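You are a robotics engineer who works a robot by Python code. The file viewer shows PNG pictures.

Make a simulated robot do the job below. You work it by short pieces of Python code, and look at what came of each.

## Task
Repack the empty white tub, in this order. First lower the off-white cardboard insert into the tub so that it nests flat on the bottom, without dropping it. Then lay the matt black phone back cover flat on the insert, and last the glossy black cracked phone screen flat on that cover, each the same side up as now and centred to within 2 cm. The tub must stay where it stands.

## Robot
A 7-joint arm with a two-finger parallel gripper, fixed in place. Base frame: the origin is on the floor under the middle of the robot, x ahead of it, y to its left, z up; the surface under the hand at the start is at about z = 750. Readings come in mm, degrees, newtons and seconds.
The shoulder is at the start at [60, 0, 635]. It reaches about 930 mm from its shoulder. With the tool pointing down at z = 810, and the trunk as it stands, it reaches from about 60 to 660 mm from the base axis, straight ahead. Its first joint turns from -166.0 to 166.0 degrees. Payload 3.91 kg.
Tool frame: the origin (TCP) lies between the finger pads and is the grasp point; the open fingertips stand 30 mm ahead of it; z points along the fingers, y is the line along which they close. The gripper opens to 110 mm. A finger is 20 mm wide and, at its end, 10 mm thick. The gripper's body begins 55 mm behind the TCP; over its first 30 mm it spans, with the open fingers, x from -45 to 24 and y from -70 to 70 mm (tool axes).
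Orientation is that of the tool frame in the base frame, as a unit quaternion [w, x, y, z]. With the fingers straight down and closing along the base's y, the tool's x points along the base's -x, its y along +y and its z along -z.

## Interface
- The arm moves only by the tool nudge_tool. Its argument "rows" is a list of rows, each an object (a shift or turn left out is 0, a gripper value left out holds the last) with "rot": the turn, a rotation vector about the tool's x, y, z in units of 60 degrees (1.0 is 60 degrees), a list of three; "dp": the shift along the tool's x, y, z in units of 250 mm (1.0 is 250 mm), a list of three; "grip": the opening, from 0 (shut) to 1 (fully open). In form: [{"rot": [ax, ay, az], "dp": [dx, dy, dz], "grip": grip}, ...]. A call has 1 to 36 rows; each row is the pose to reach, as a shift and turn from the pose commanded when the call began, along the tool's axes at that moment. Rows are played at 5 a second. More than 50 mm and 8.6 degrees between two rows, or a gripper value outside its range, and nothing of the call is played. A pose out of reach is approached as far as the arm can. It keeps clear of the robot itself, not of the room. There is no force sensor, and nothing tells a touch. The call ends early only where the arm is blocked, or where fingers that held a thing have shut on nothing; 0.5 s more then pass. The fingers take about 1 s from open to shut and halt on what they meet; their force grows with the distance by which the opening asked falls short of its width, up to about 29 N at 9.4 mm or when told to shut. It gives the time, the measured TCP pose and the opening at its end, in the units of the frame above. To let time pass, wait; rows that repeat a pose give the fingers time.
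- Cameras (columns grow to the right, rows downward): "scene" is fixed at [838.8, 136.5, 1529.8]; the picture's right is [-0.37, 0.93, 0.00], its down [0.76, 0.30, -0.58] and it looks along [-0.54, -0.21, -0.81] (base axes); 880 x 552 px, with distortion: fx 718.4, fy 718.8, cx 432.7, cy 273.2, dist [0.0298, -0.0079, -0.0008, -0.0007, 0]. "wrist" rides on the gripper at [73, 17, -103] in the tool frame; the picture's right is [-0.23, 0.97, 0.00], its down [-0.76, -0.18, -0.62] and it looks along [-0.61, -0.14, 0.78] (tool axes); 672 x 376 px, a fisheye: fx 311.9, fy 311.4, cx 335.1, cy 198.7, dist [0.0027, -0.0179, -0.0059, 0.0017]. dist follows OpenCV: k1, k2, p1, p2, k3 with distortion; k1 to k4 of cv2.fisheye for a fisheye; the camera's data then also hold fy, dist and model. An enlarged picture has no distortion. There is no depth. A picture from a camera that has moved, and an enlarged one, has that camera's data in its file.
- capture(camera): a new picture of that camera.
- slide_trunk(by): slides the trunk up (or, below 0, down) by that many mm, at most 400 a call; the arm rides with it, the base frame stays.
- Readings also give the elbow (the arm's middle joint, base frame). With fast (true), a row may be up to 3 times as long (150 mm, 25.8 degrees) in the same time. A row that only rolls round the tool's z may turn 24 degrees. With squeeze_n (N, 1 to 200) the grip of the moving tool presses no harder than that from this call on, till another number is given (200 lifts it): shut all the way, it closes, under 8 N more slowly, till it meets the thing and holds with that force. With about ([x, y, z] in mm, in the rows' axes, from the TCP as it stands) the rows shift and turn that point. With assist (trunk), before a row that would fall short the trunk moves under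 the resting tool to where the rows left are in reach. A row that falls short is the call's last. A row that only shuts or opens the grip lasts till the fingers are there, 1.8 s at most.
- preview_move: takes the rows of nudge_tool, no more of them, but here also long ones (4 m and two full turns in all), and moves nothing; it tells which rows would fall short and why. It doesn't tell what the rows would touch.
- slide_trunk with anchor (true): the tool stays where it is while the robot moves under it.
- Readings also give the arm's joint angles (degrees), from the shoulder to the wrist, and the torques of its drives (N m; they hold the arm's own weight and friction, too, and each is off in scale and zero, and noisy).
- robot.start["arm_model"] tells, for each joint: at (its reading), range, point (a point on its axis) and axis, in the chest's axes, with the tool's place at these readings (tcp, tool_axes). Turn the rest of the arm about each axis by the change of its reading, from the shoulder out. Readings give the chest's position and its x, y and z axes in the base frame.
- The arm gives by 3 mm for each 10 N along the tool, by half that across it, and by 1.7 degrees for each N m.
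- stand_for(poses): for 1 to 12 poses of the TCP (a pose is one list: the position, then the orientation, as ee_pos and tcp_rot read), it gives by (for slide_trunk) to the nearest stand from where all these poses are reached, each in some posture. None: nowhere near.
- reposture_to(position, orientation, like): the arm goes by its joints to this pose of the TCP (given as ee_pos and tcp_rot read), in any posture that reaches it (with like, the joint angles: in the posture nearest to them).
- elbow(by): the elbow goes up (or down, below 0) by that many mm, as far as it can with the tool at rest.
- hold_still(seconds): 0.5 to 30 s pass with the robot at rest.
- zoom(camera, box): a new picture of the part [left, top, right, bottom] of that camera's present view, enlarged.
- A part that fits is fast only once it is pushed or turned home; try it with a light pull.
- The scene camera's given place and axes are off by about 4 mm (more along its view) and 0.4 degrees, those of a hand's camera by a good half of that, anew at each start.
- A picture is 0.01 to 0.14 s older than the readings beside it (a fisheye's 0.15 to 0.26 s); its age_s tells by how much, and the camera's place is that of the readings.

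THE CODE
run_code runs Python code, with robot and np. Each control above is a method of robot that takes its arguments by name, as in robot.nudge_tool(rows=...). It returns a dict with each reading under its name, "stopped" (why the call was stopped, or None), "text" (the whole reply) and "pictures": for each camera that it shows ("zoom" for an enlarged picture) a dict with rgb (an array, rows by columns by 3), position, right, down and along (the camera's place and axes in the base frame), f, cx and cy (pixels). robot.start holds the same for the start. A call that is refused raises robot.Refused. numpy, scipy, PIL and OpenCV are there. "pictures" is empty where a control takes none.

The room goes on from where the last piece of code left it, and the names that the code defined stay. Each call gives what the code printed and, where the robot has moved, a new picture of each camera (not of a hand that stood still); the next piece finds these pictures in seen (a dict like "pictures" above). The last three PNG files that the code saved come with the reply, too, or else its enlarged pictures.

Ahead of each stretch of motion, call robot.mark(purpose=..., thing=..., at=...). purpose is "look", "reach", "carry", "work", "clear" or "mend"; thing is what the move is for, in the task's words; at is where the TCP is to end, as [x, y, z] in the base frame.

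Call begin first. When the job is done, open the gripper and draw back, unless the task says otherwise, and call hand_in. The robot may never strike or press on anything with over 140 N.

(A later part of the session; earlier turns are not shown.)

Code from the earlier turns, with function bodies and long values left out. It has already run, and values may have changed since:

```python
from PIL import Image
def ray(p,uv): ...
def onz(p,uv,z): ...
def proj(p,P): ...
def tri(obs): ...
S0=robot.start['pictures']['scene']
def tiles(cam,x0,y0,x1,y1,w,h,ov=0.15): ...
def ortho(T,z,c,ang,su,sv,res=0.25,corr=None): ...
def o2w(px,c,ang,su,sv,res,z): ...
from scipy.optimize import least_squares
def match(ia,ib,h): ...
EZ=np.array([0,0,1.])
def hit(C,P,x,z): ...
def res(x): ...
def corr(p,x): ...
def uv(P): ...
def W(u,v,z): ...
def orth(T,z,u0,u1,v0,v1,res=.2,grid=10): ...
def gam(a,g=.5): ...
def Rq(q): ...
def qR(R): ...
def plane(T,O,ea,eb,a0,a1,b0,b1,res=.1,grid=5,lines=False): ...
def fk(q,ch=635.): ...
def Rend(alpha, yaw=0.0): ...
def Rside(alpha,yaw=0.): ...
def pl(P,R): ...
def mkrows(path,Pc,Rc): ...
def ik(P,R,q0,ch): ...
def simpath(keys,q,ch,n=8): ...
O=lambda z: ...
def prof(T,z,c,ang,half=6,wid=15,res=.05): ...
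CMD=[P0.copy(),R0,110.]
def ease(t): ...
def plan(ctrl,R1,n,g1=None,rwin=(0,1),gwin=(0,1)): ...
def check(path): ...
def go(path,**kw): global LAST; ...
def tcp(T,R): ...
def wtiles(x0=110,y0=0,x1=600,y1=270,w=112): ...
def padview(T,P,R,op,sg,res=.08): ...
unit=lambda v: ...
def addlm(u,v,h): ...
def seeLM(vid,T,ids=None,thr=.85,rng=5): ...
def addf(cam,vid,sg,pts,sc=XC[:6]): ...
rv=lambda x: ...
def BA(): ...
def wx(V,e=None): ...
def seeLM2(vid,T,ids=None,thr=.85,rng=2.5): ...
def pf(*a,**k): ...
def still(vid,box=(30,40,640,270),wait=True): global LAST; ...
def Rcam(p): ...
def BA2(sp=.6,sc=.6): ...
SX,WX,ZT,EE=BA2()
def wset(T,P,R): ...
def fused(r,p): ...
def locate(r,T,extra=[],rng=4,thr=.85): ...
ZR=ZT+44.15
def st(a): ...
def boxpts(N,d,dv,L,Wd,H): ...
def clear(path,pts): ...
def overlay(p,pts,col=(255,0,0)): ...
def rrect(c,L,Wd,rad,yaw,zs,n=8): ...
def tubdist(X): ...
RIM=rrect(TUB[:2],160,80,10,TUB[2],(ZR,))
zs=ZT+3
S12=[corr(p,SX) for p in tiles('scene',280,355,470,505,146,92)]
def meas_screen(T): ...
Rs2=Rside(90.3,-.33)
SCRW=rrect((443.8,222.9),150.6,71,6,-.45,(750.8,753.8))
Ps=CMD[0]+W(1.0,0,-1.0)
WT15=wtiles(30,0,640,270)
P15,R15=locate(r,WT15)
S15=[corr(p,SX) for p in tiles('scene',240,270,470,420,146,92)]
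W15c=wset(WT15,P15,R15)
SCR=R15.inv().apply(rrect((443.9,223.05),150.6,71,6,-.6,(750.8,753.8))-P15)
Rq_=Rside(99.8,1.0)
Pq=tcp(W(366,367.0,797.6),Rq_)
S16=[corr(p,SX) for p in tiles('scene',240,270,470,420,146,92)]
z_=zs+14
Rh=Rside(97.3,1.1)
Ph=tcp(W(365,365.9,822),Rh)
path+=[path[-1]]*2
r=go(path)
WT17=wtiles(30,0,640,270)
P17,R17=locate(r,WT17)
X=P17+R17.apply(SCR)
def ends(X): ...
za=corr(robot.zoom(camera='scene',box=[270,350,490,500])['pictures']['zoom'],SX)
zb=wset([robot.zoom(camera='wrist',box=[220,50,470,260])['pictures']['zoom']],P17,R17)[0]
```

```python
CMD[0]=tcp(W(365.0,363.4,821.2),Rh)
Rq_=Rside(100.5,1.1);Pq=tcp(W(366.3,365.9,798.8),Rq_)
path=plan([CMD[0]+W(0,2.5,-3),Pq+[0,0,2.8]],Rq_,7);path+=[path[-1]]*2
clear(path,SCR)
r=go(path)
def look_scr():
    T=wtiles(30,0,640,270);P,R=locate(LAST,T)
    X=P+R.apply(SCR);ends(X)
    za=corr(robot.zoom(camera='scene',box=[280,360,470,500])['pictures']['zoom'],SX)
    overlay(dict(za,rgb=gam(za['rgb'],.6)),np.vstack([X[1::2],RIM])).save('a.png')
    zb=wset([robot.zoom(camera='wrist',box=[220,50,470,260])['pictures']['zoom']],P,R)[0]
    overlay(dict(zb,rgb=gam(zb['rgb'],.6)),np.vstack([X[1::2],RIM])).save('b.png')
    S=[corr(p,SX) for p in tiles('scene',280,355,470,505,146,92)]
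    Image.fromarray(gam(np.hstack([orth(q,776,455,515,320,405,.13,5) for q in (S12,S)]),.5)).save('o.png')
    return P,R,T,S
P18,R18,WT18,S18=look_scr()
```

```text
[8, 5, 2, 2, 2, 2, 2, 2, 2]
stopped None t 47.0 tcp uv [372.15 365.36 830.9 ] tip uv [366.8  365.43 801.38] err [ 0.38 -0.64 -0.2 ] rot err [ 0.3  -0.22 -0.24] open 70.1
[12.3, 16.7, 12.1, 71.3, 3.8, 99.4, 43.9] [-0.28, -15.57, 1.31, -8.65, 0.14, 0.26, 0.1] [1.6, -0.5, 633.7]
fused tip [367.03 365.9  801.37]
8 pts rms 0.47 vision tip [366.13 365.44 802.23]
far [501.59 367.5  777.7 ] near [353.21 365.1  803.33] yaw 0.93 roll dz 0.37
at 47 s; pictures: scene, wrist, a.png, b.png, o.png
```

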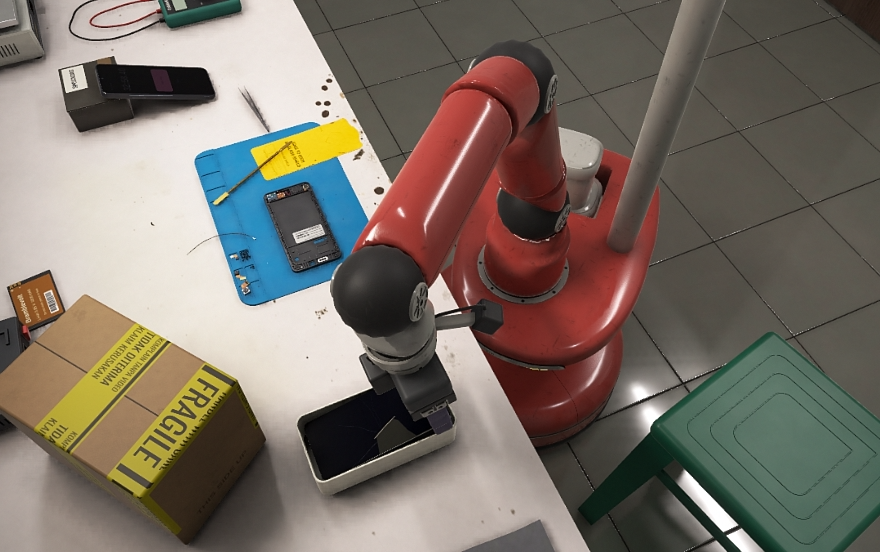

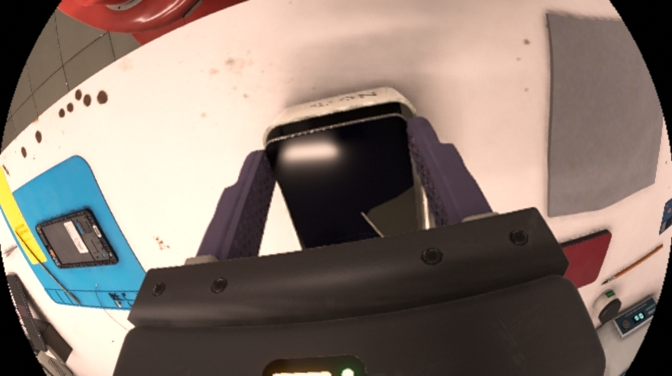

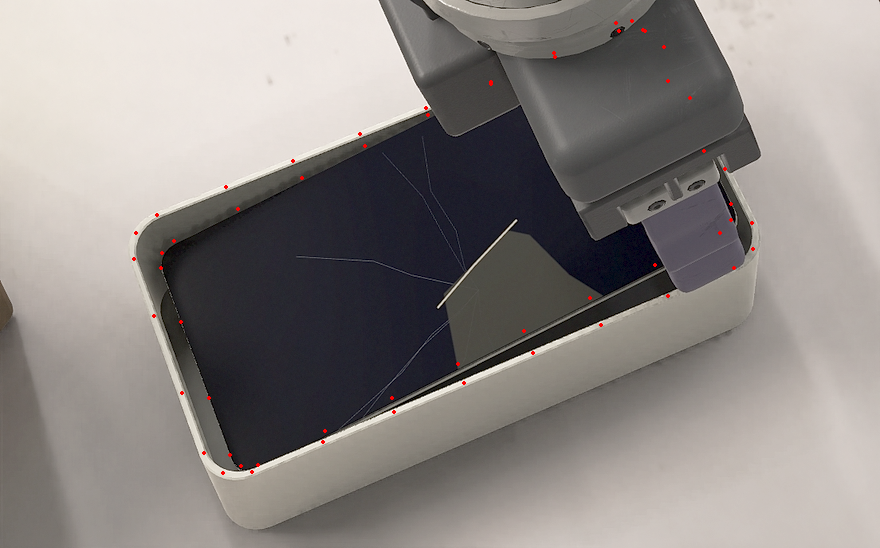

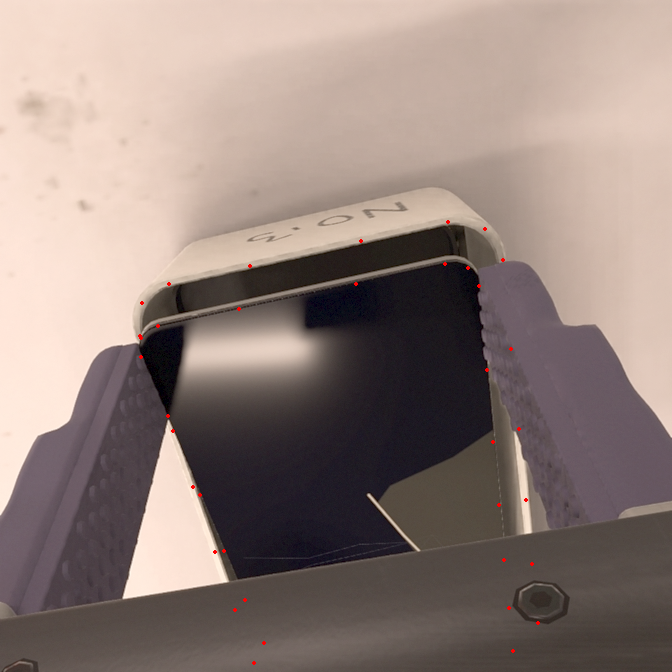

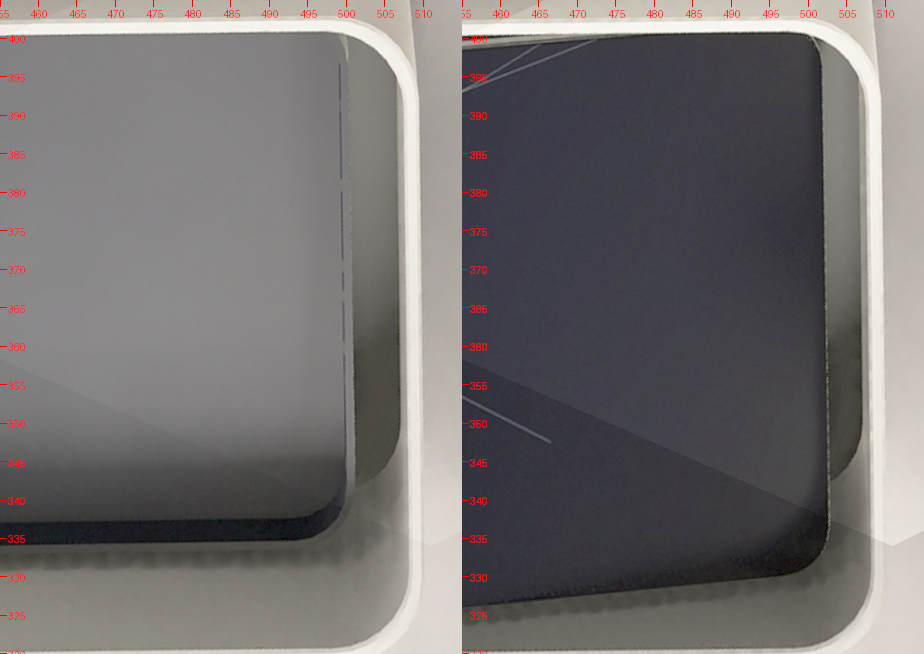

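```python
Rq2=Rside(100.7,1.1)
Pq2=tcp(CMD[0]+CMD[1].apply([0,0,30])+W(0,.4,-3.6),Rq2)
path=plan([Pq2],Rq2,3);path+=[path[-1]]*2
r=go(path)
P19,R19,WT19,S19=look_scr()
```

```text
stopped None t 48.2 tcp uv [370.59 366.63 827.9 ] tip uv [365.1  366.58 798.41] err [-1.27  0.23  0.42] rot err [ 0.06 -0.15 -0.22] open 70.1
[12.2, 17.1, 12.1, 71.4, 3.8, 99.4, 44.0] [0.57, -16.64, 1.3, -8.31, 0.3, 0.26, -0.02] [1.6, -0.5, 633.7]
fused tip [365.82 367.16 798.89]
9 pts rms 0.41 vision tip [366.61 367.11 799.19]
far [501.91 369.16 773.79] near [353.69 366.76 800.37] yaw 0.93 roll dz 0.12
at 48 s; pictures: scene, wrist, a.png, b.png, o.png
```

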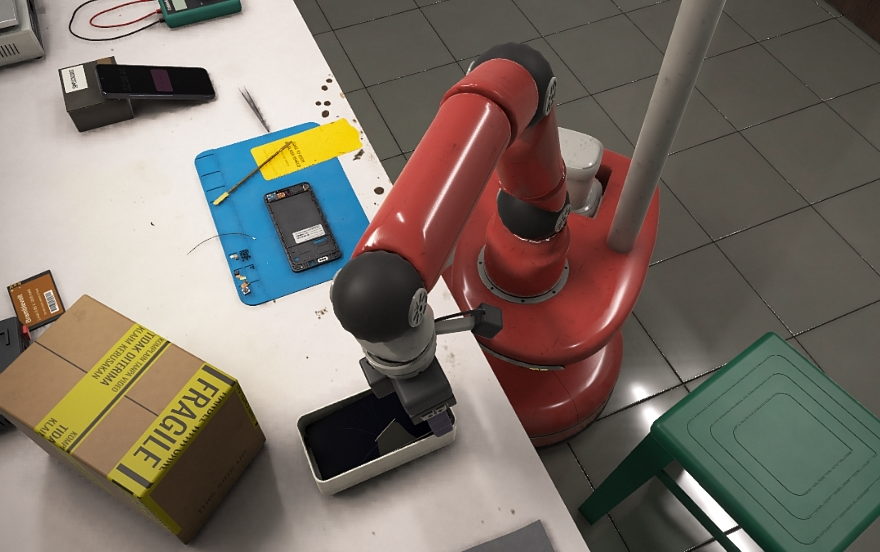

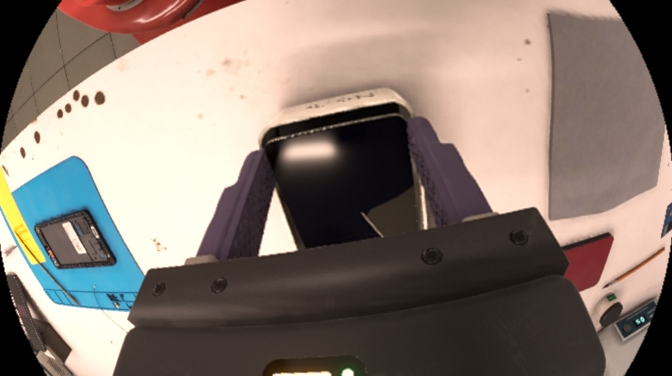

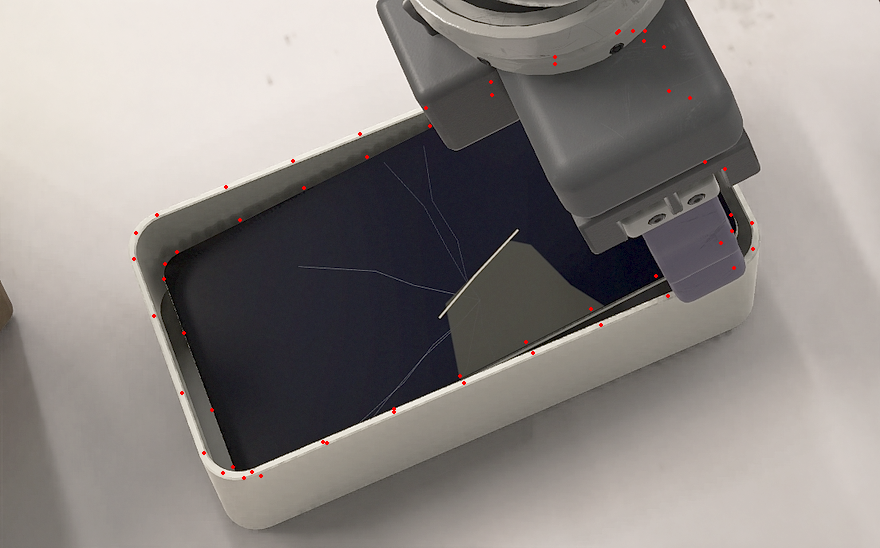

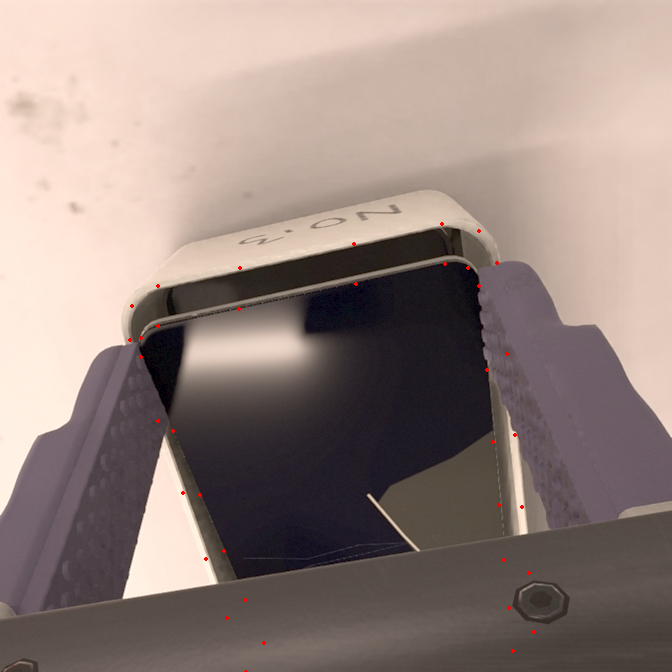

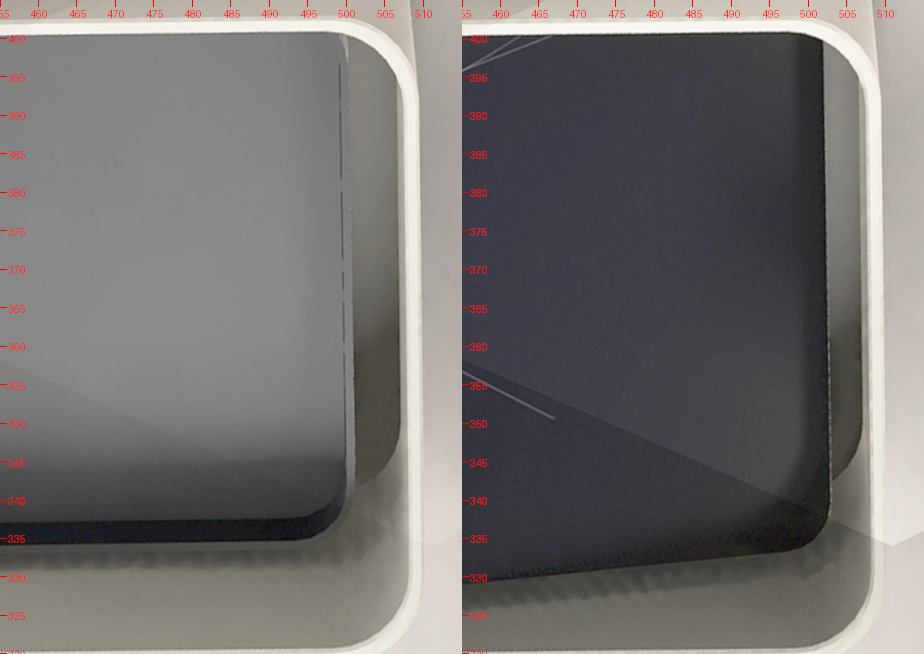

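```python
Pend=tcp(W(345,330,880),Rside(90,1))
robot.mark(purpose='clear',thing='glossy black cracked phone screen',at=[float(x) for x in Pend])
r=go([(CMD[0],CMD[1],g) for g in (75,75,75)])
za=corr(robot.zoom(camera='scene',box=[280,360,470,500])['pictures']['zoom'],SX)
GO=rrect((426.4,367.6),150.6,71,6,.9,(776.8,))
overlay(dict(za,rgb=gam(za['rgb'],.6)),np.vstack([GO,RIM])).save('a.png')
zb=wset([robot.zoom(camera='wrist',box=[220,50,470,260])['pictures']['zoom']],P19,R19)[0]
overlay(dict(zb,rgb=gam(zb['rgb'],.6)),np.vstack([GO,RIM])).save('b.png')
```

```text
stopped None t 49.4 tcp uv [370.31 366.49 828.  ] tip uv [364.85 366.52 798.5 ] err [-1.56  0.09  0.52] rot err [ 0.21 -0.21 -0.24] open 74.5
[12.3, 16.9, 12.1, 71.6, 4.0, 99.1, 43.9] [-0.04, -15.42, 1.22, -8.62, 0.2, 0.24, 0.05] [1.5, -0.5, 633.7]
at 49 s; pictures: scene, wrist, a.png, b.png
```

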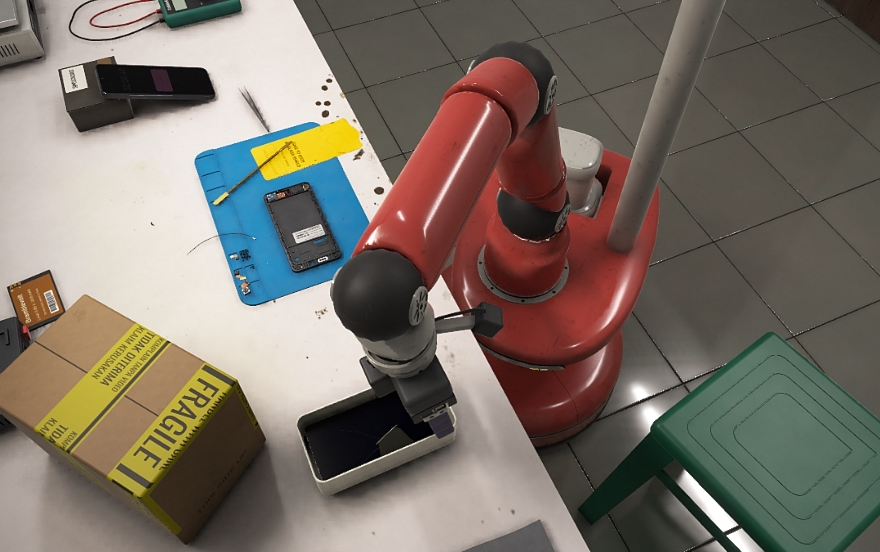

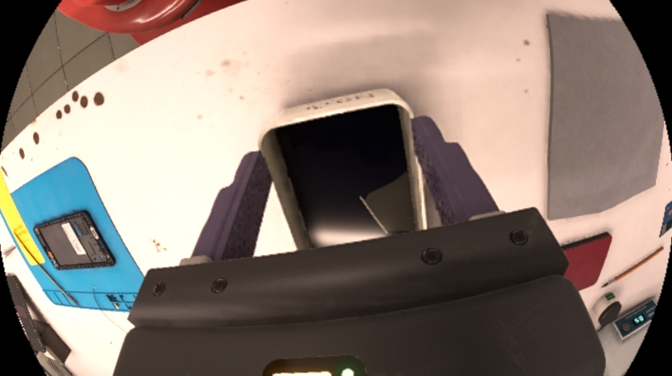

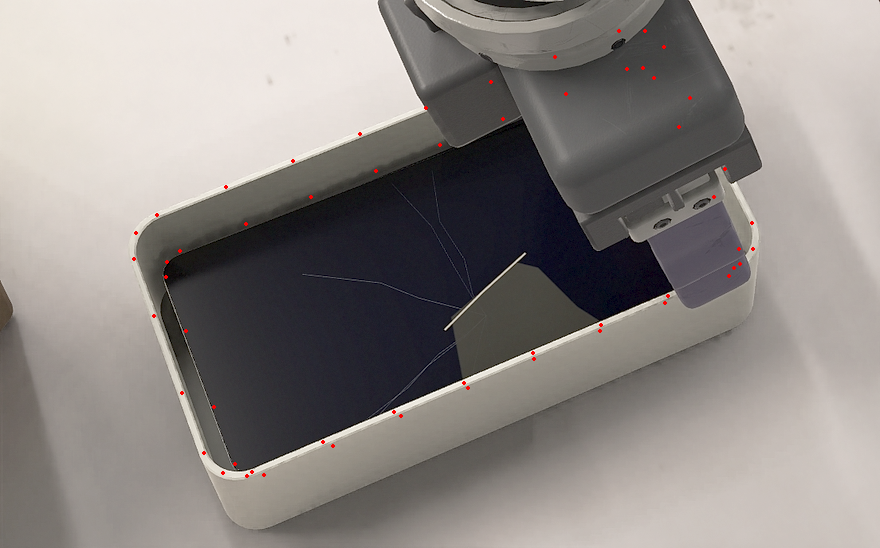

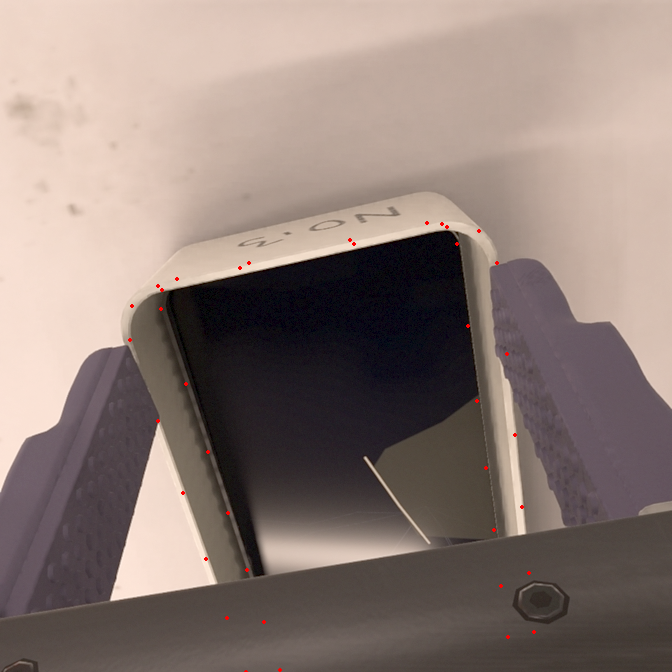

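```python
path=plan([CMD[0]+[0,0,45],Pend],Rside(90,1),8,110,rwin=(.15,1),gwin=(.25,.9));path+=[path[-1]]
r=go(path)
WT20=wtiles(30,0,640,270);P20,R20=locate(r,WT20);W20c=wset(WT20,P20,R20)
S20=[corr(p,SX) for p in tiles('scene',280,355,470,505,146,92)]
z_=776.8
for n,T in(('S',S20),('W',W20c)):
    print(n,'tub far',pf(T,ZR,(510,370),0,4,8),'-v',pf(T,ZR,(380,329),90,5,5),pf(T,ZR,(490,329),90,5,5))
    print(n,'screen -v',pf(T,z_,(370,333),90,5,6),pf(T,z_,(480,334),90,5,6),'near',pf(T,z_,(352,367),0,4,8),'far',pf(T,z_,(502,367),0,4,8))
Image.fromarray(gam(np.vstack([orth(T,z_,335,525,315,420,.2) for T in (S20,W20c)]),.5)).save('o.png')
Image.fromarray(robot.zoom(camera='scene',box=[280,360,470,500])['pictures']['zoom']['rgb']).save('a.png')
d=np.abs(robot.capture(camera='scene')['pictures']['scene']['rgb'].astype(int)-S0['rgb'].astype(int)).max(2)
Image.fromarray(np.clip(d*3,0,255).astype(np.uint8)).save('d.png')
```

```text
stopped None t 51.4 tcp uv [344.36 329.37 911.7 ] tip uv [344.5 329.5 881.7] err [-0.64 -0.63  1.7 ] rot err [ 0.24 -0.27 -0.16] open 109.1
[11.0, 7.6, 11.3, 69.4, -1.5, 102.8, 43.9] [-0.08, -11.98, 0.93, -8.29, 0.08, 0.09, 0.06] [1.1, -0.5, 633.7]
fused tip [344.38 329.67 881.49]
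9 pts rms 0.59 vision tip [344.3  330.5  880.47]
S tub far [(-3.35, 24.2), (-2.5, 35.4), (-0.6, -22.1)] -v [(-2.3, 8.5), (-0.95, -20.5), (-0.35, -33.6)] [(-1.0, 10.7), (0.35, -24.1), (0.95, -33.5)]
S screen -v [(-2.7, -3.4), (-0.75, 1.3), (0.25, -6.1)] [(-2.6, -2.5), (-0.1, 1.7), (0.35, -7.1)] near [(-2.75, -5.1), (-2.05, -17.9), (-0.9, 7.6), (0.25, -12.0)] far [(0.5, 22.6), (0.85, -20.0)]
W tub far [(-3.85, -0.0), (-3.1, 0.1), (-2.35, -0.0), (-1.6, -0.0), (-1.1, 0.0), (-0.2, -0.1), (0.3, 0.1), (0.9, 0.1), (1.35, -0.0), (1.55, 0.0), (2.4, 0.1), (3.05, 0.0), (3.5, 0.1), (3.8, -0.0)] -v [(-2.7, 11.3), (-0.75, -33.2), (1.0, -5.9), (2.6, -7.9), (3.15, 7.1), (4.3, -9.7)] [(-1.3, 25.3), (0.6, -23.4), (1.75, -3.9)]
W screen -v [(-4.55, -4.7), (-2.75, -12.2), (-2.2, 7.9), (-0.75, -7.1)] [(-4.3, -3.2), (-2.35, -3.9), (-1.55, -3.7), (-0.8, 4.2), (-0.35, -7.8)] near [(1.8, 12.3), (3.35, -67.2)] far [(2.55, 2.7), (3.65, 3.0)]
at 51 s; pictures: scene, wrist, o.png, a.png, d.png
```

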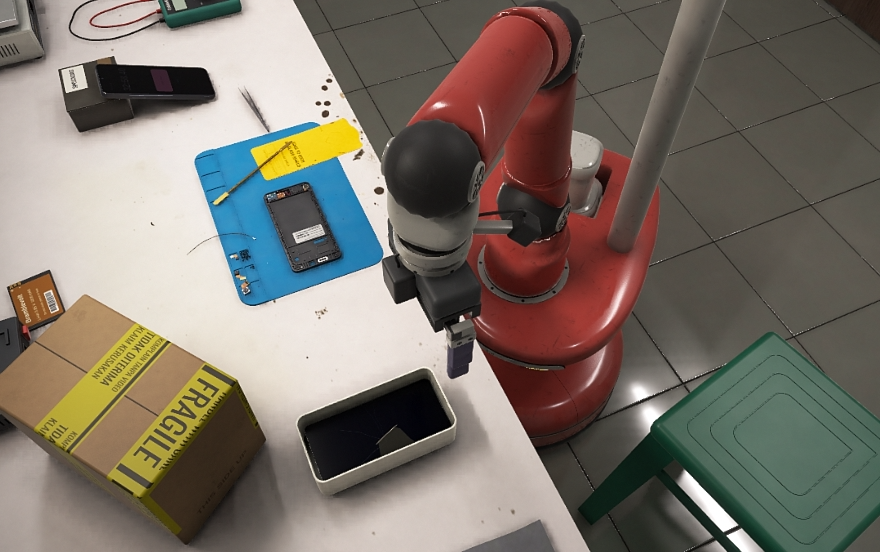

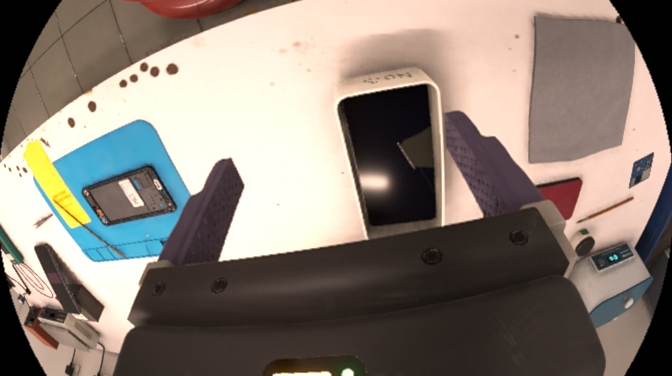

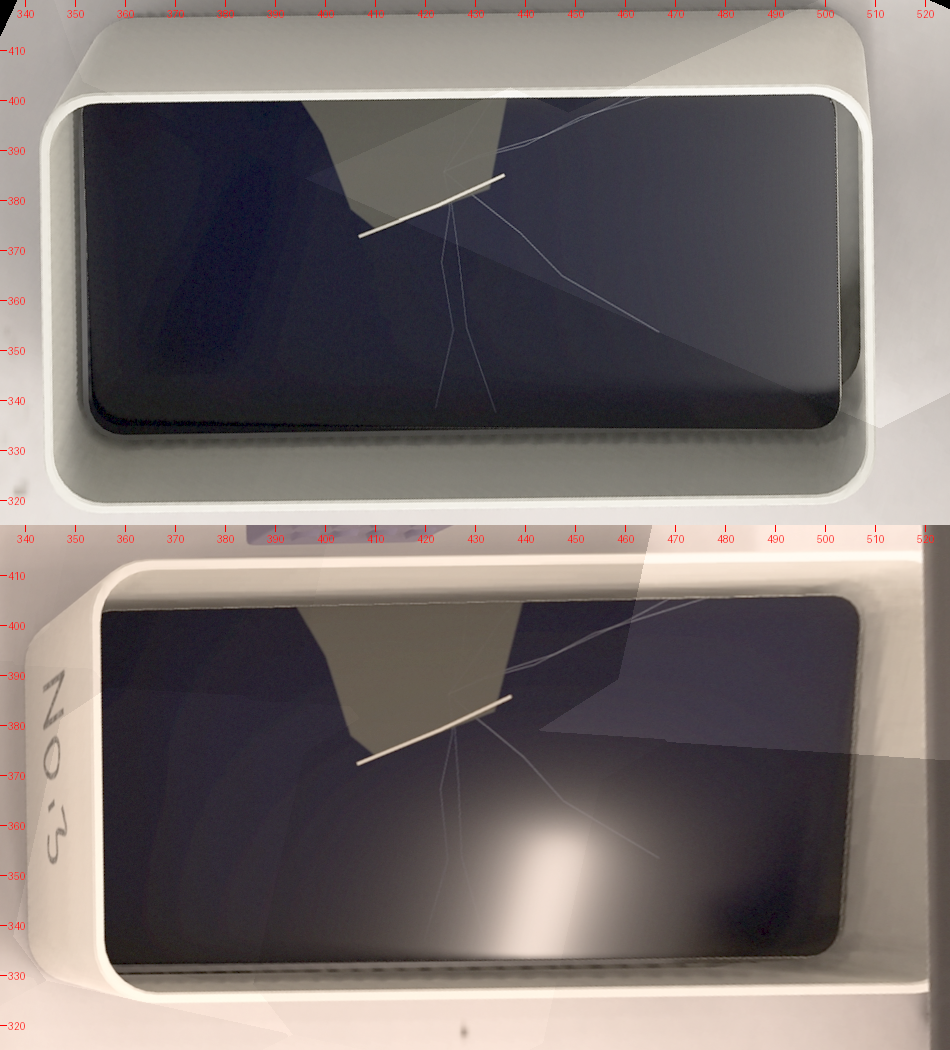

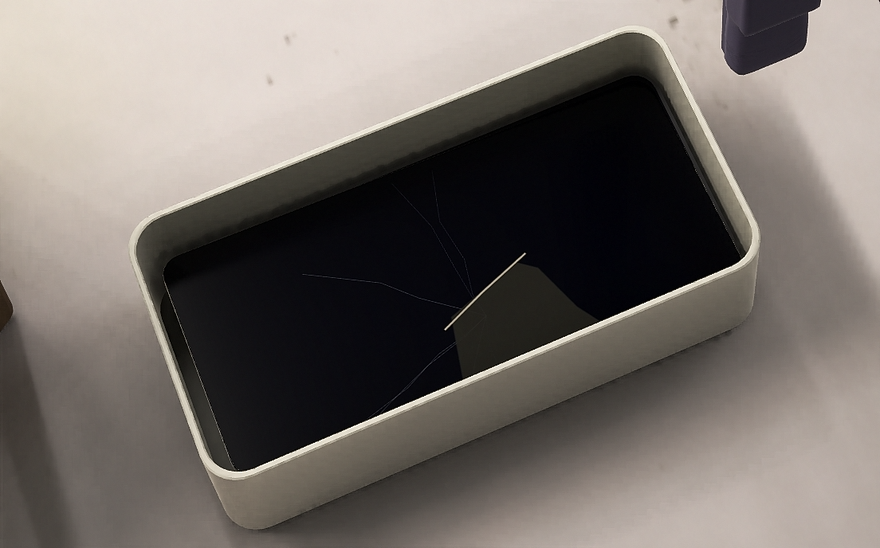

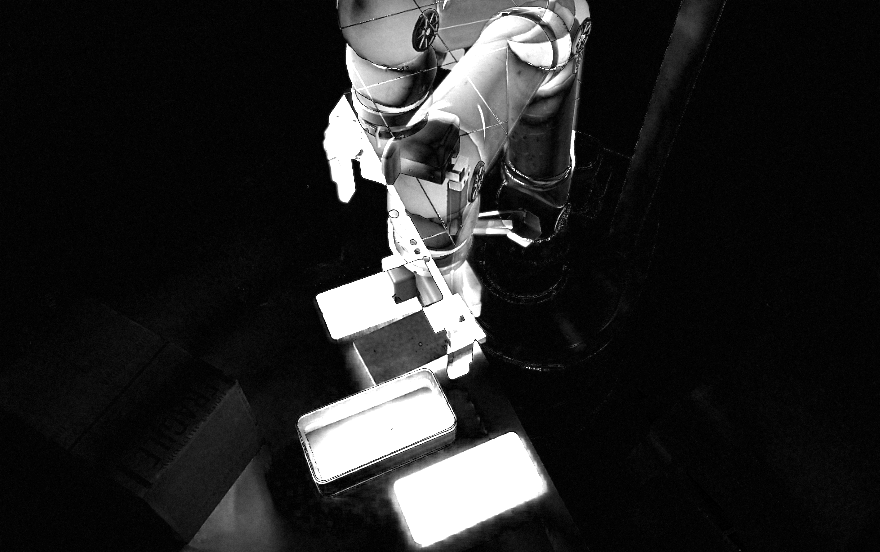

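```python
LAST=robot.hold_still(seconds=.5)
WT20=wtiles(30,0,640,270);P20,R20=locate(LAST,WT20)
wz=robot.zoom(camera='wrist',box=[310,70,470,240])['pictures']['zoom'];W20c=wset([wz],P20,R20)
S20=[corr(p,SX) for p in tiles('scene',280,355,470,505,146,92)]
def enh(a,k=4): return np.clip(255*(a/255.*k)**.6,0,255).astype(np.uint8)
Image.fromarray(enh(np.vstack([orth(T,z_,340,520,320,415,.16) for T in (S20,wset(WT20,P20,R20))]),3)).save('o.png')
sz=corr(robot.zoom(camera='scene',box=[405,362,465,412])['pictures']['zoom'],SX)
Image.fromarray(enh(sz['rgb'],5)).save('a.png')
Image.fromarray(enh(wz['rgb'],3)).save('b.png')
```

```text
fused tip [344.39 329.91 881.42]
9 pts rms 0.41 vision tip [344.24 329.96 881.07]
at 52 s; pictures: scene, wrist, o.png, a.png, b.png
```

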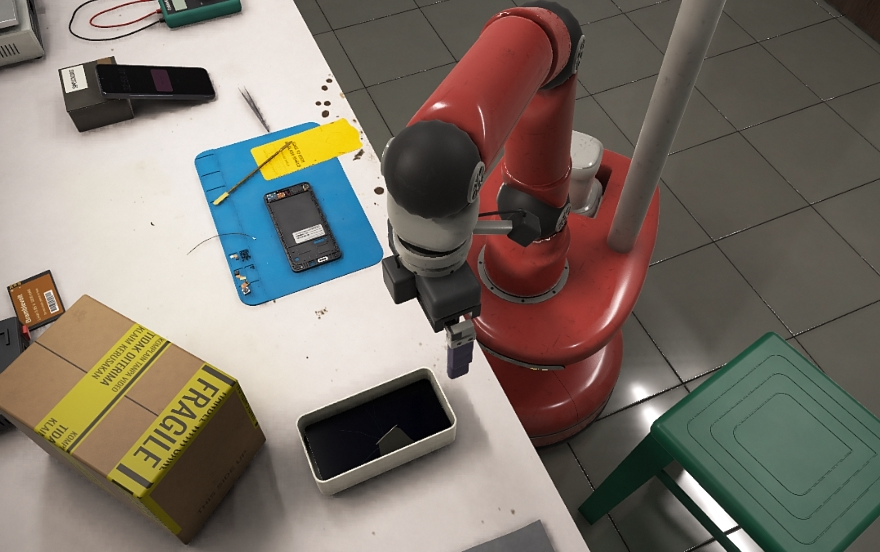

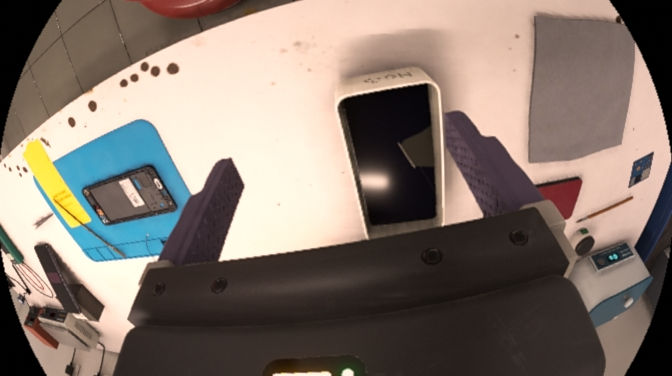

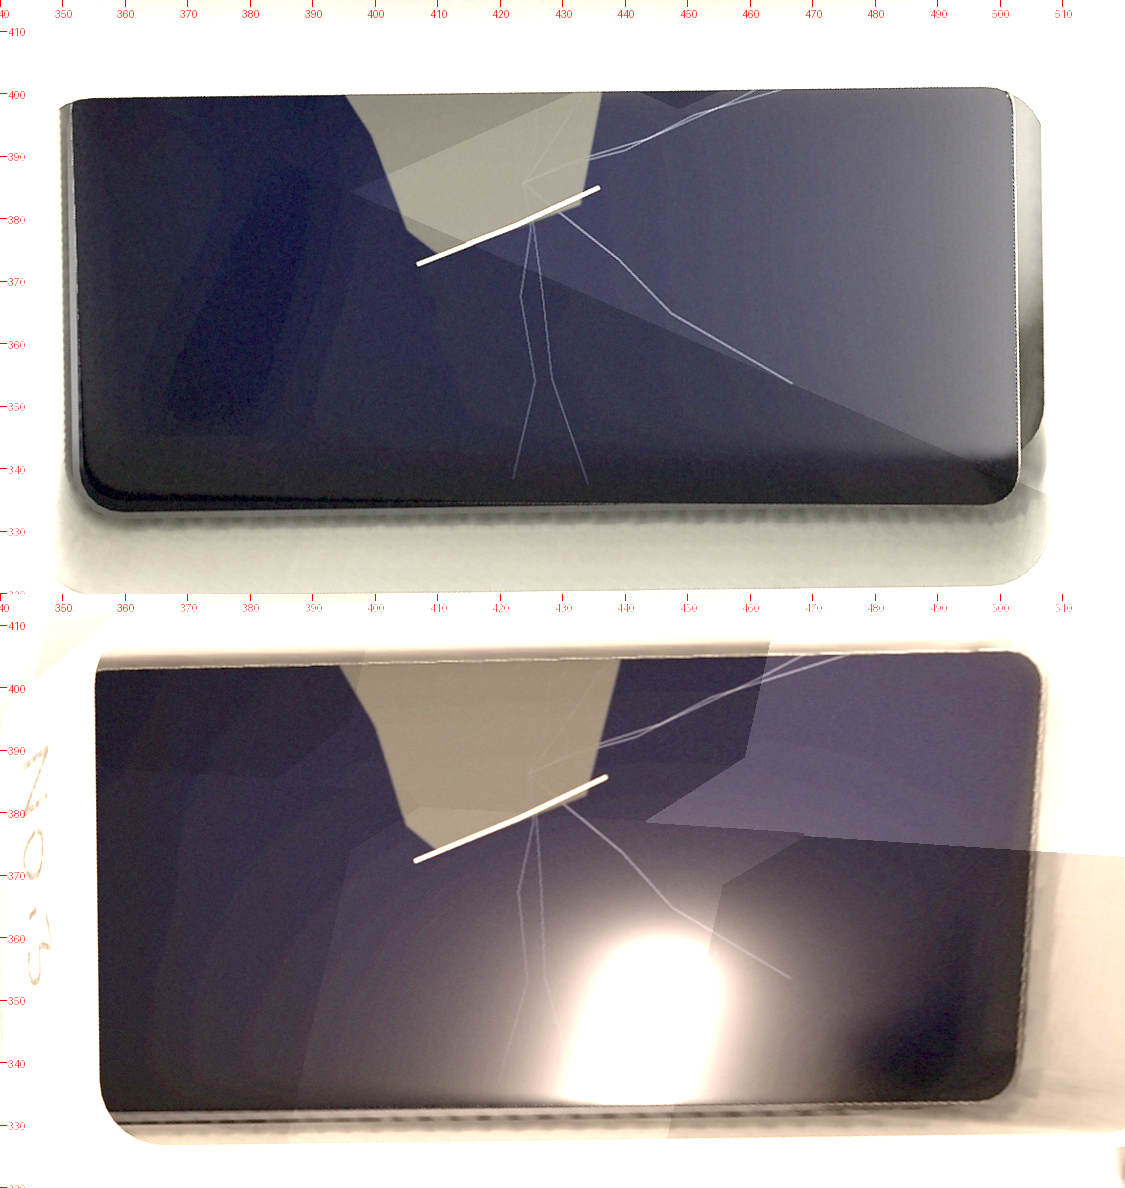

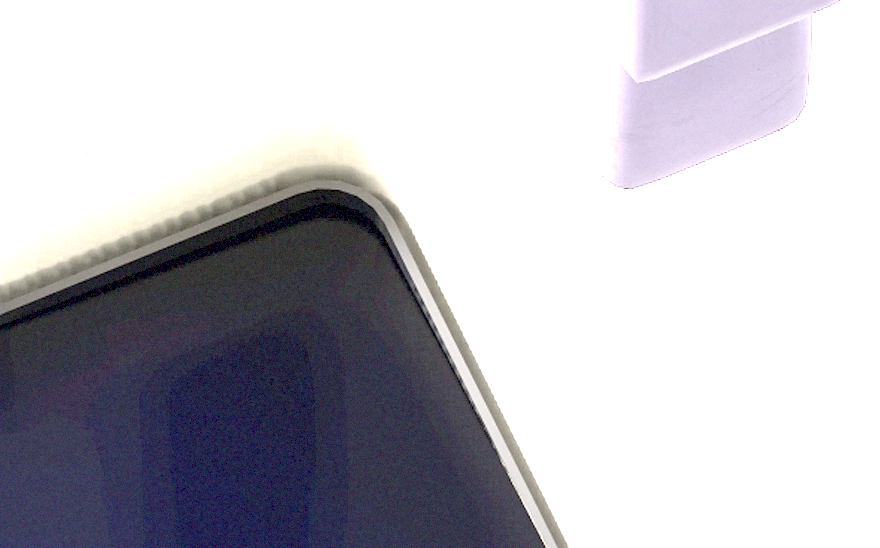

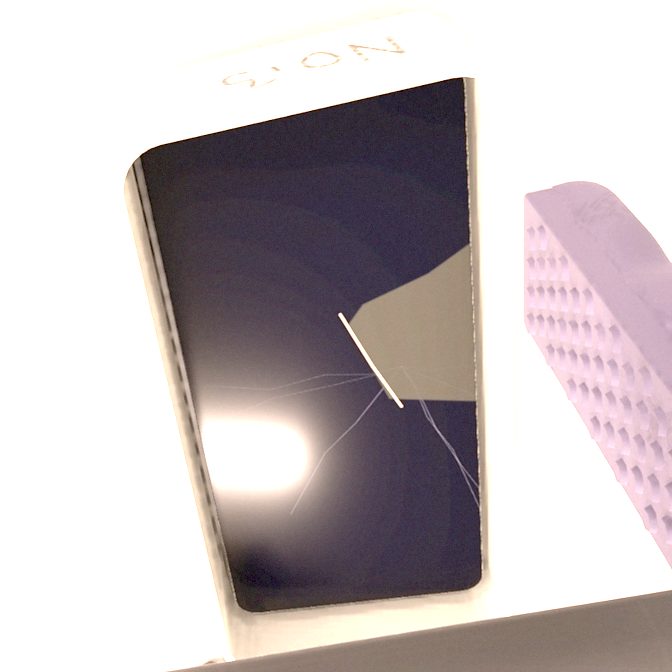

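```python
MP=np.array([(339.2,195.6),(368.8,208.4),(399.0,175.8),(380,187.4),(353.6,159.6),(365.8,158.8),(357.8,176.0)])-[359.5,191.3]
sp=[(417,264),(600,187),(793,384),(671,314),(513,479),(588,485),(535,380)]
wp=[(414,861),(607,776),(791,978),(673,907),(499,1080),None,(527,980)]
CSs=S20[0]['position'];CWw=W20c[0]['position']
o2=lambda p,off=0:W(340+p[0]*.16,415-(p[1]-off)*.16,z_)
def f(x):
    R=rv(W(*x[3:]));c=W(*x[:3]);r=[]
    for m,a,b in zip(MP,sp,wp):
        X=c+R.apply(W(m[0],m[1],0));r+=list(np.cross(unit(o2(a)-CSs),X-CSs))
        if b: r+=list(np.cross(unit(o2(b,594)-CWw),X-CWw))
    n=R.apply(EZ)
    for C,p,off,ax,val in((CWw,(1040,700),594,0,75.3),(CWw,(1017,1055),594,0,75.3),(CWw,(130,669),594,1,35.5),(CWw,(980,652),594,1,35.5),(CSs,(1012,130),0,0,75.3),(CSs,(1017,440),0,0,75.3)):
        d=unit(o2(p,off)-C);X=C+d*((c-C)@n)/(d@n);r.append(uv(R.inv().apply(X-c))[ax]-val)
    return np.array(r)
s=least_squares(f,[427,368,777,0,0,1]);print(s.x,np.abs(s.fun).max())
R=rv(W(*s.x[3:]));c=W(*s.x[:3]);print('tilt',np.degrees(np.arccos(R.apply(EZ)[2])))
for a in(-75.3,75.3):
    for b in(-35.5,35.5):
        X=c+R.apply(W(a,b,0));print(a,b,uv(X),'in cover frame',uv(rv([0,0,-.86]).apply(X-W(425.6,366.8,773.8))))
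print('cover',pf(S20,773.8,(380,333),90,4,8),pf(S20,773.8,(470,333),90,4,8),pf(S20,773.8,(351,367),0,4,8))
```

```text
[427.05 368.49 776.43   4.66  -2.01   0.79] 0.3135551890486141
tilt 5.06924279057157
-75.3 -35.5 [352.34 332.18 770.88] in cover frame [-73.77 -33.51  -2.92]
-75.3 35.5 [351.26 402.94 776.62] in cover frame [-73.79  37.25   2.82]
75.3 -35.5 [502.83 334.04 776.23] in cover frame [ 76.73 -33.91   2.43]
75.3 35.5 [501.76 404.8  781.97] in cover frame [76.72 36.85  8.17]
cover [(-3.75, -2.7), (-2.05, 1.4), (-1.0, -6.2)] [(-3.05, -3.1), (-0.6, 1.2), (-0.05, -6.5)] [(-2.35, -5.0), (-1.65, -17.9), (-0.5, 7.5), (0.65, -12.0)]
at 52 s; pictures: none, as the robot has not moved
```

```python
S0c=corr(S0,SX);print('box corner',uv(onz(S0c,[265,440],ZT)))
CMD[0]=tcp(W(344.3,330,881.1),CMD[1])
Rm=Rside(90,1);Pm=tcp(W(455.5,383,776.8),Rm)
robot.mark(purpose='mend',thing='glossy black cracked phone screen',at=[float(x) for x in Pm])
path=plan([Pm+W(-8,-4,70),Pm+[0,0,8]],Rm,11,0,gwin=(0,.65));path+=[path[-1]]*2
cl=[]
for P,R,g in path:
    F=np.array([[x,s_*(g/2+y),30] for x in(-10,0,10) for y in (0,5,10) for s_ in(-1,1)]);cl.append(round(float(tubdist(P+R.apply(F)).min())))
print(cl);assert min(cl)>=7 and check(path)
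r=go(path)
WT21=wtiles(30,0,640,270);P21,R21=locate(r,WT21)
Image.fromarray(enh(robot.zoom(camera='wrist',box=[200,0,460,250])['pictures']['zoom']['rgb'],1.5)).save('b.png')
```

```text
box corner [[547.3  319.56 750.76]]
[85, 82, 78, 70, 60, 51, 39, 25, 16, 15, 15, 15, 15]
max step 23.4 9.615085234363469e-17
every row is in reach
stopped None t 55.9 tcp uv [454.1  384.81 823.7 ] tip uv [454.4  385.33 793.71] err [-1.4   1.81  8.9 ] rot err [ 0.99 -0.57  0.1 ] open 0.0
[13.7, 25.0, 13.5, 60.1, -5.2, 94.4, 42.0] [2.6, -5.56, -1.36, -0.64, -1.14, 0.62, 0.05] [0.2, 0.6, 635.7]
fused tip [453.92 385.48 794.05]
6 pts rms 0.93 vision tip [452.93 385.05 794.29]
at 56 s; pictures: scene, wrist, b.png
```

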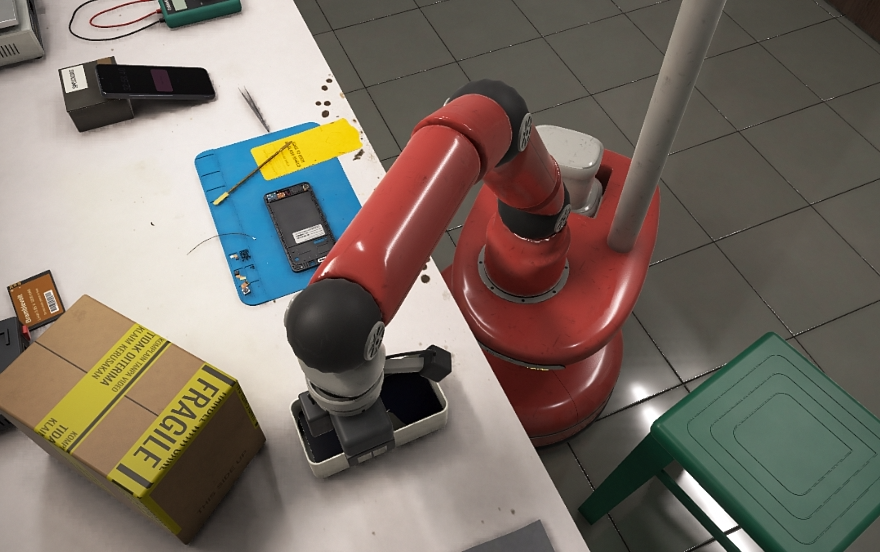

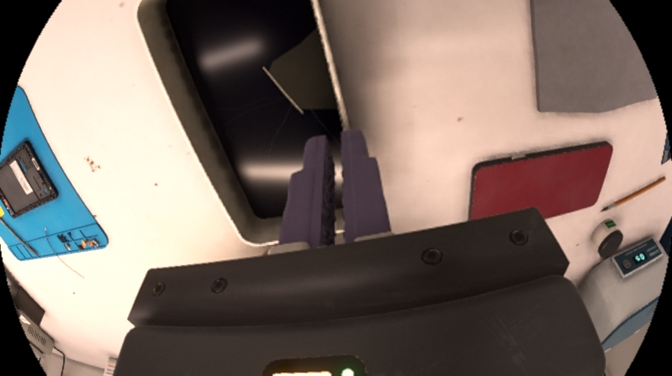

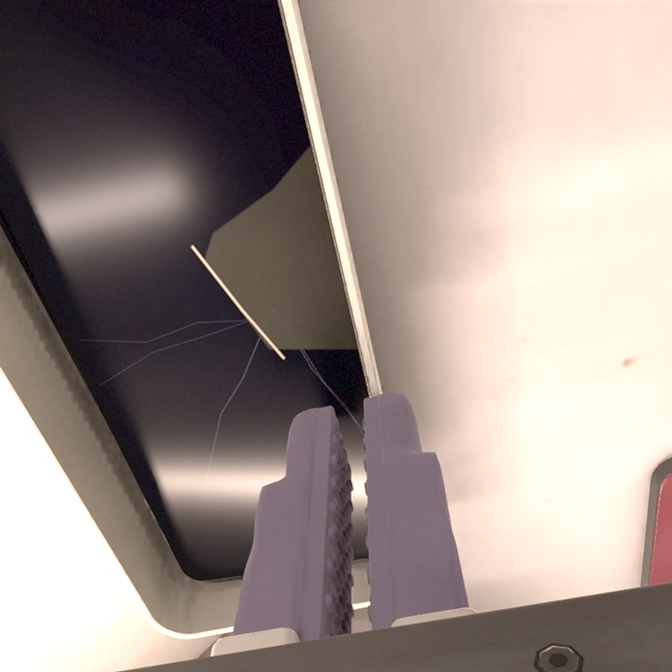

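```python
def meas_tub(S,vg,ug=509,show=True):
    print('far',pf(S,ZR,(ug,vg+15),0,8,5),'near',pf(S,ZR,(ug-161,vg+15),0,8,5))
    print('+v',pf(S,ZR,(375,vg+40),90,8,4),pf(S,ZR,(492,vg+40),90,8,4))
    print('-v',pf(S,ZR,(375,vg-40),90,8,4),pf(S,ZR,(495,vg-40),90,8,3))
S21=[corr(p,SX) for p in tiles('scene',275,340,470,505,146,92)]
meas_tub(S21,349)
W21c=wset(WT21,P21,R21)
Image.fromarray(gam(np.vstack([orth(T,ZR,335,525,295,420,.2) for T in (S21,W21c)]),.7)).save('o.png')
```

```text
far [(-6.05, 21.0), (-5.7, -13.9), (-1.75, 15.5), (-0.95, 33.6), (1.0, -21.7)] near [(-0.5, 22.6), (1.4, -25.1), (5.45, -5.6), (6.15, -16.9), (7.25, 8.3)]
+v [(-3.35, 64.0), (-2.0, -17.0), (-1.4, -15.6)] [(-1.6, 68.9), (-0.2, -24.1)]
-v [(-4.9, 15.3), (-4.5, 14.7), (-3.65, 17.7), (-3.05, -7.3), (-2.2, -17.4), (-1.6, -12.9), (-1.05, 2.8)] [(-5.9, -20.8), (0.2, -3.7)]
at 56 s; pictures: o.png
```

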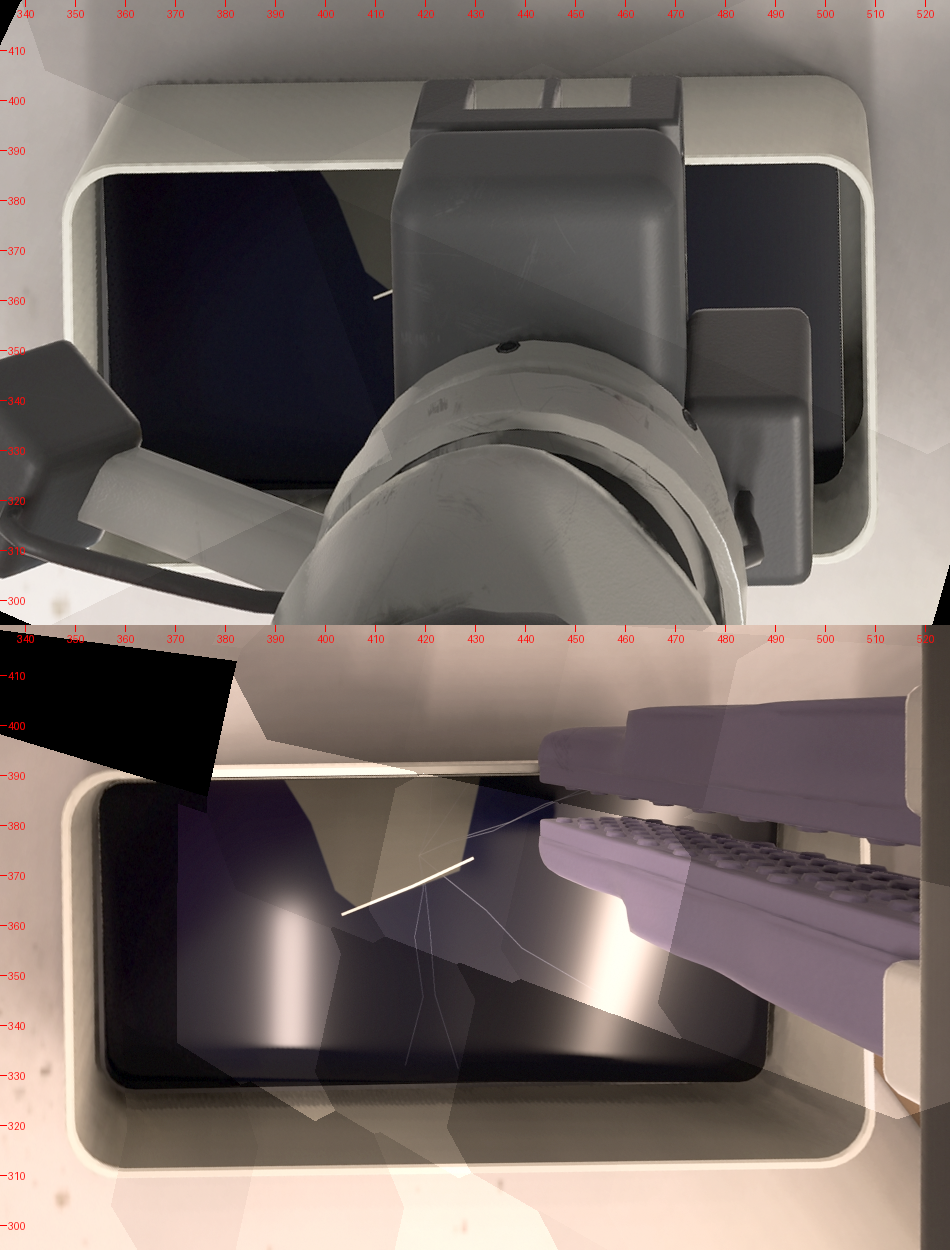

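```python
CMD[0]=CMD[0]+W(-.5,0,0)
Rm=Rside(90,.15);Ppush=tcp(W(427.5,398.5,783.5),Rm)
robot.mark(purpose='mend',thing='white tub',at=[float(x) for x in Ppush])
A=tcp(W(427.5,368,790),Rm)
path=plan([CMD[0]+[0,0,12],CMD[0]+[0,0,23],A+W(2,0,16),A],Rm,9,rwin=(.4,1));path+=[path[-1]]
print([uv(P+R.apply([0,0,30])).round(0).tolist() for P,R,g in path])
r=go(path)
WT22=wtiles(30,0,640,270);P22,R22=locate(r,WT22)
S22=[corr(p,SX) for p in tiles('scene',275,340,470,505,146,92)]
meas_tub(S22,349)
Image.fromarray(enh(robot.zoom(camera='wrist',box=[130,0,430,260])['pictures']['zoom']['rgb'],1.2)).save('b.png')
```

```text
[[455.0, 383.0, 787.0], [455.0, 383.0, 792.0], [455.0, 383.0, 800.0], [450.0, 380.0, 807.0], [441.0, 375.0, 807.0], [433.0, 370.0, 803.0], [429.0, 368.0, 797.0], [428.0, 368.0, 792.0], [427.0, 368.0, 790.0], [427.0, 368.0, 790.0]]
stopped None t 58.1 tcp uv [428.72 367.91 820.3 ] tip uv [428.77 367.93 790.3 ] err [ 1.22 -0.09  0.3 ] rot err [ 0.04 -0.11 -0.18] open 0.0
[13.9, 19.4, 13.1, 69.0, -4.4, 91.9, 43.2] [0.35, -16.25, 1.14, -8.47, 0.05, 0.0, 0.0] [1.7, -1.0, 634.9]
fused tip [428.48 367.91 789.75]
9 pts rms 0.66 vision tip [427.18 367.73 790.87]
far [(-4.55, 20.9), (-4.15, -12.0), (-0.35, 14.1), (0.6, 22.9), (2.5, -19.2)] near [(0.95, 20.7), (2.35, -10.3), (2.9, -25.8), (7.1, -4.2), (7.65, -12.0)]
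+v [(-4.55, 65.7), (-3.15, -17.4), (-2.6, -14.8)] [(-3.05, 70.0), (-1.65, -25.5), (-1.05, -10.6)]
-v [(-7.25, 1.5), (-5.3, -0.7), (-3.9, 0.5), (-3.2, 0.7), (-2.1, -0.4), (-1.3, -1.0), (-0.75, -1.1), (0.2, 0.7), (0.85, 0.5), (1.5, 0.5), (2.5, 0.4), (3.25, -1.1), (4.5, -1.7), (5.15, -1.6), (5.5, -1.7), (6.45, -2.3), (7.65, -2.4)] [(-3.2, 9.7), (-1.85, -25.1), (-1.25, -39.8)]
at 58 s; pictures: scene, wrist, b.png
```

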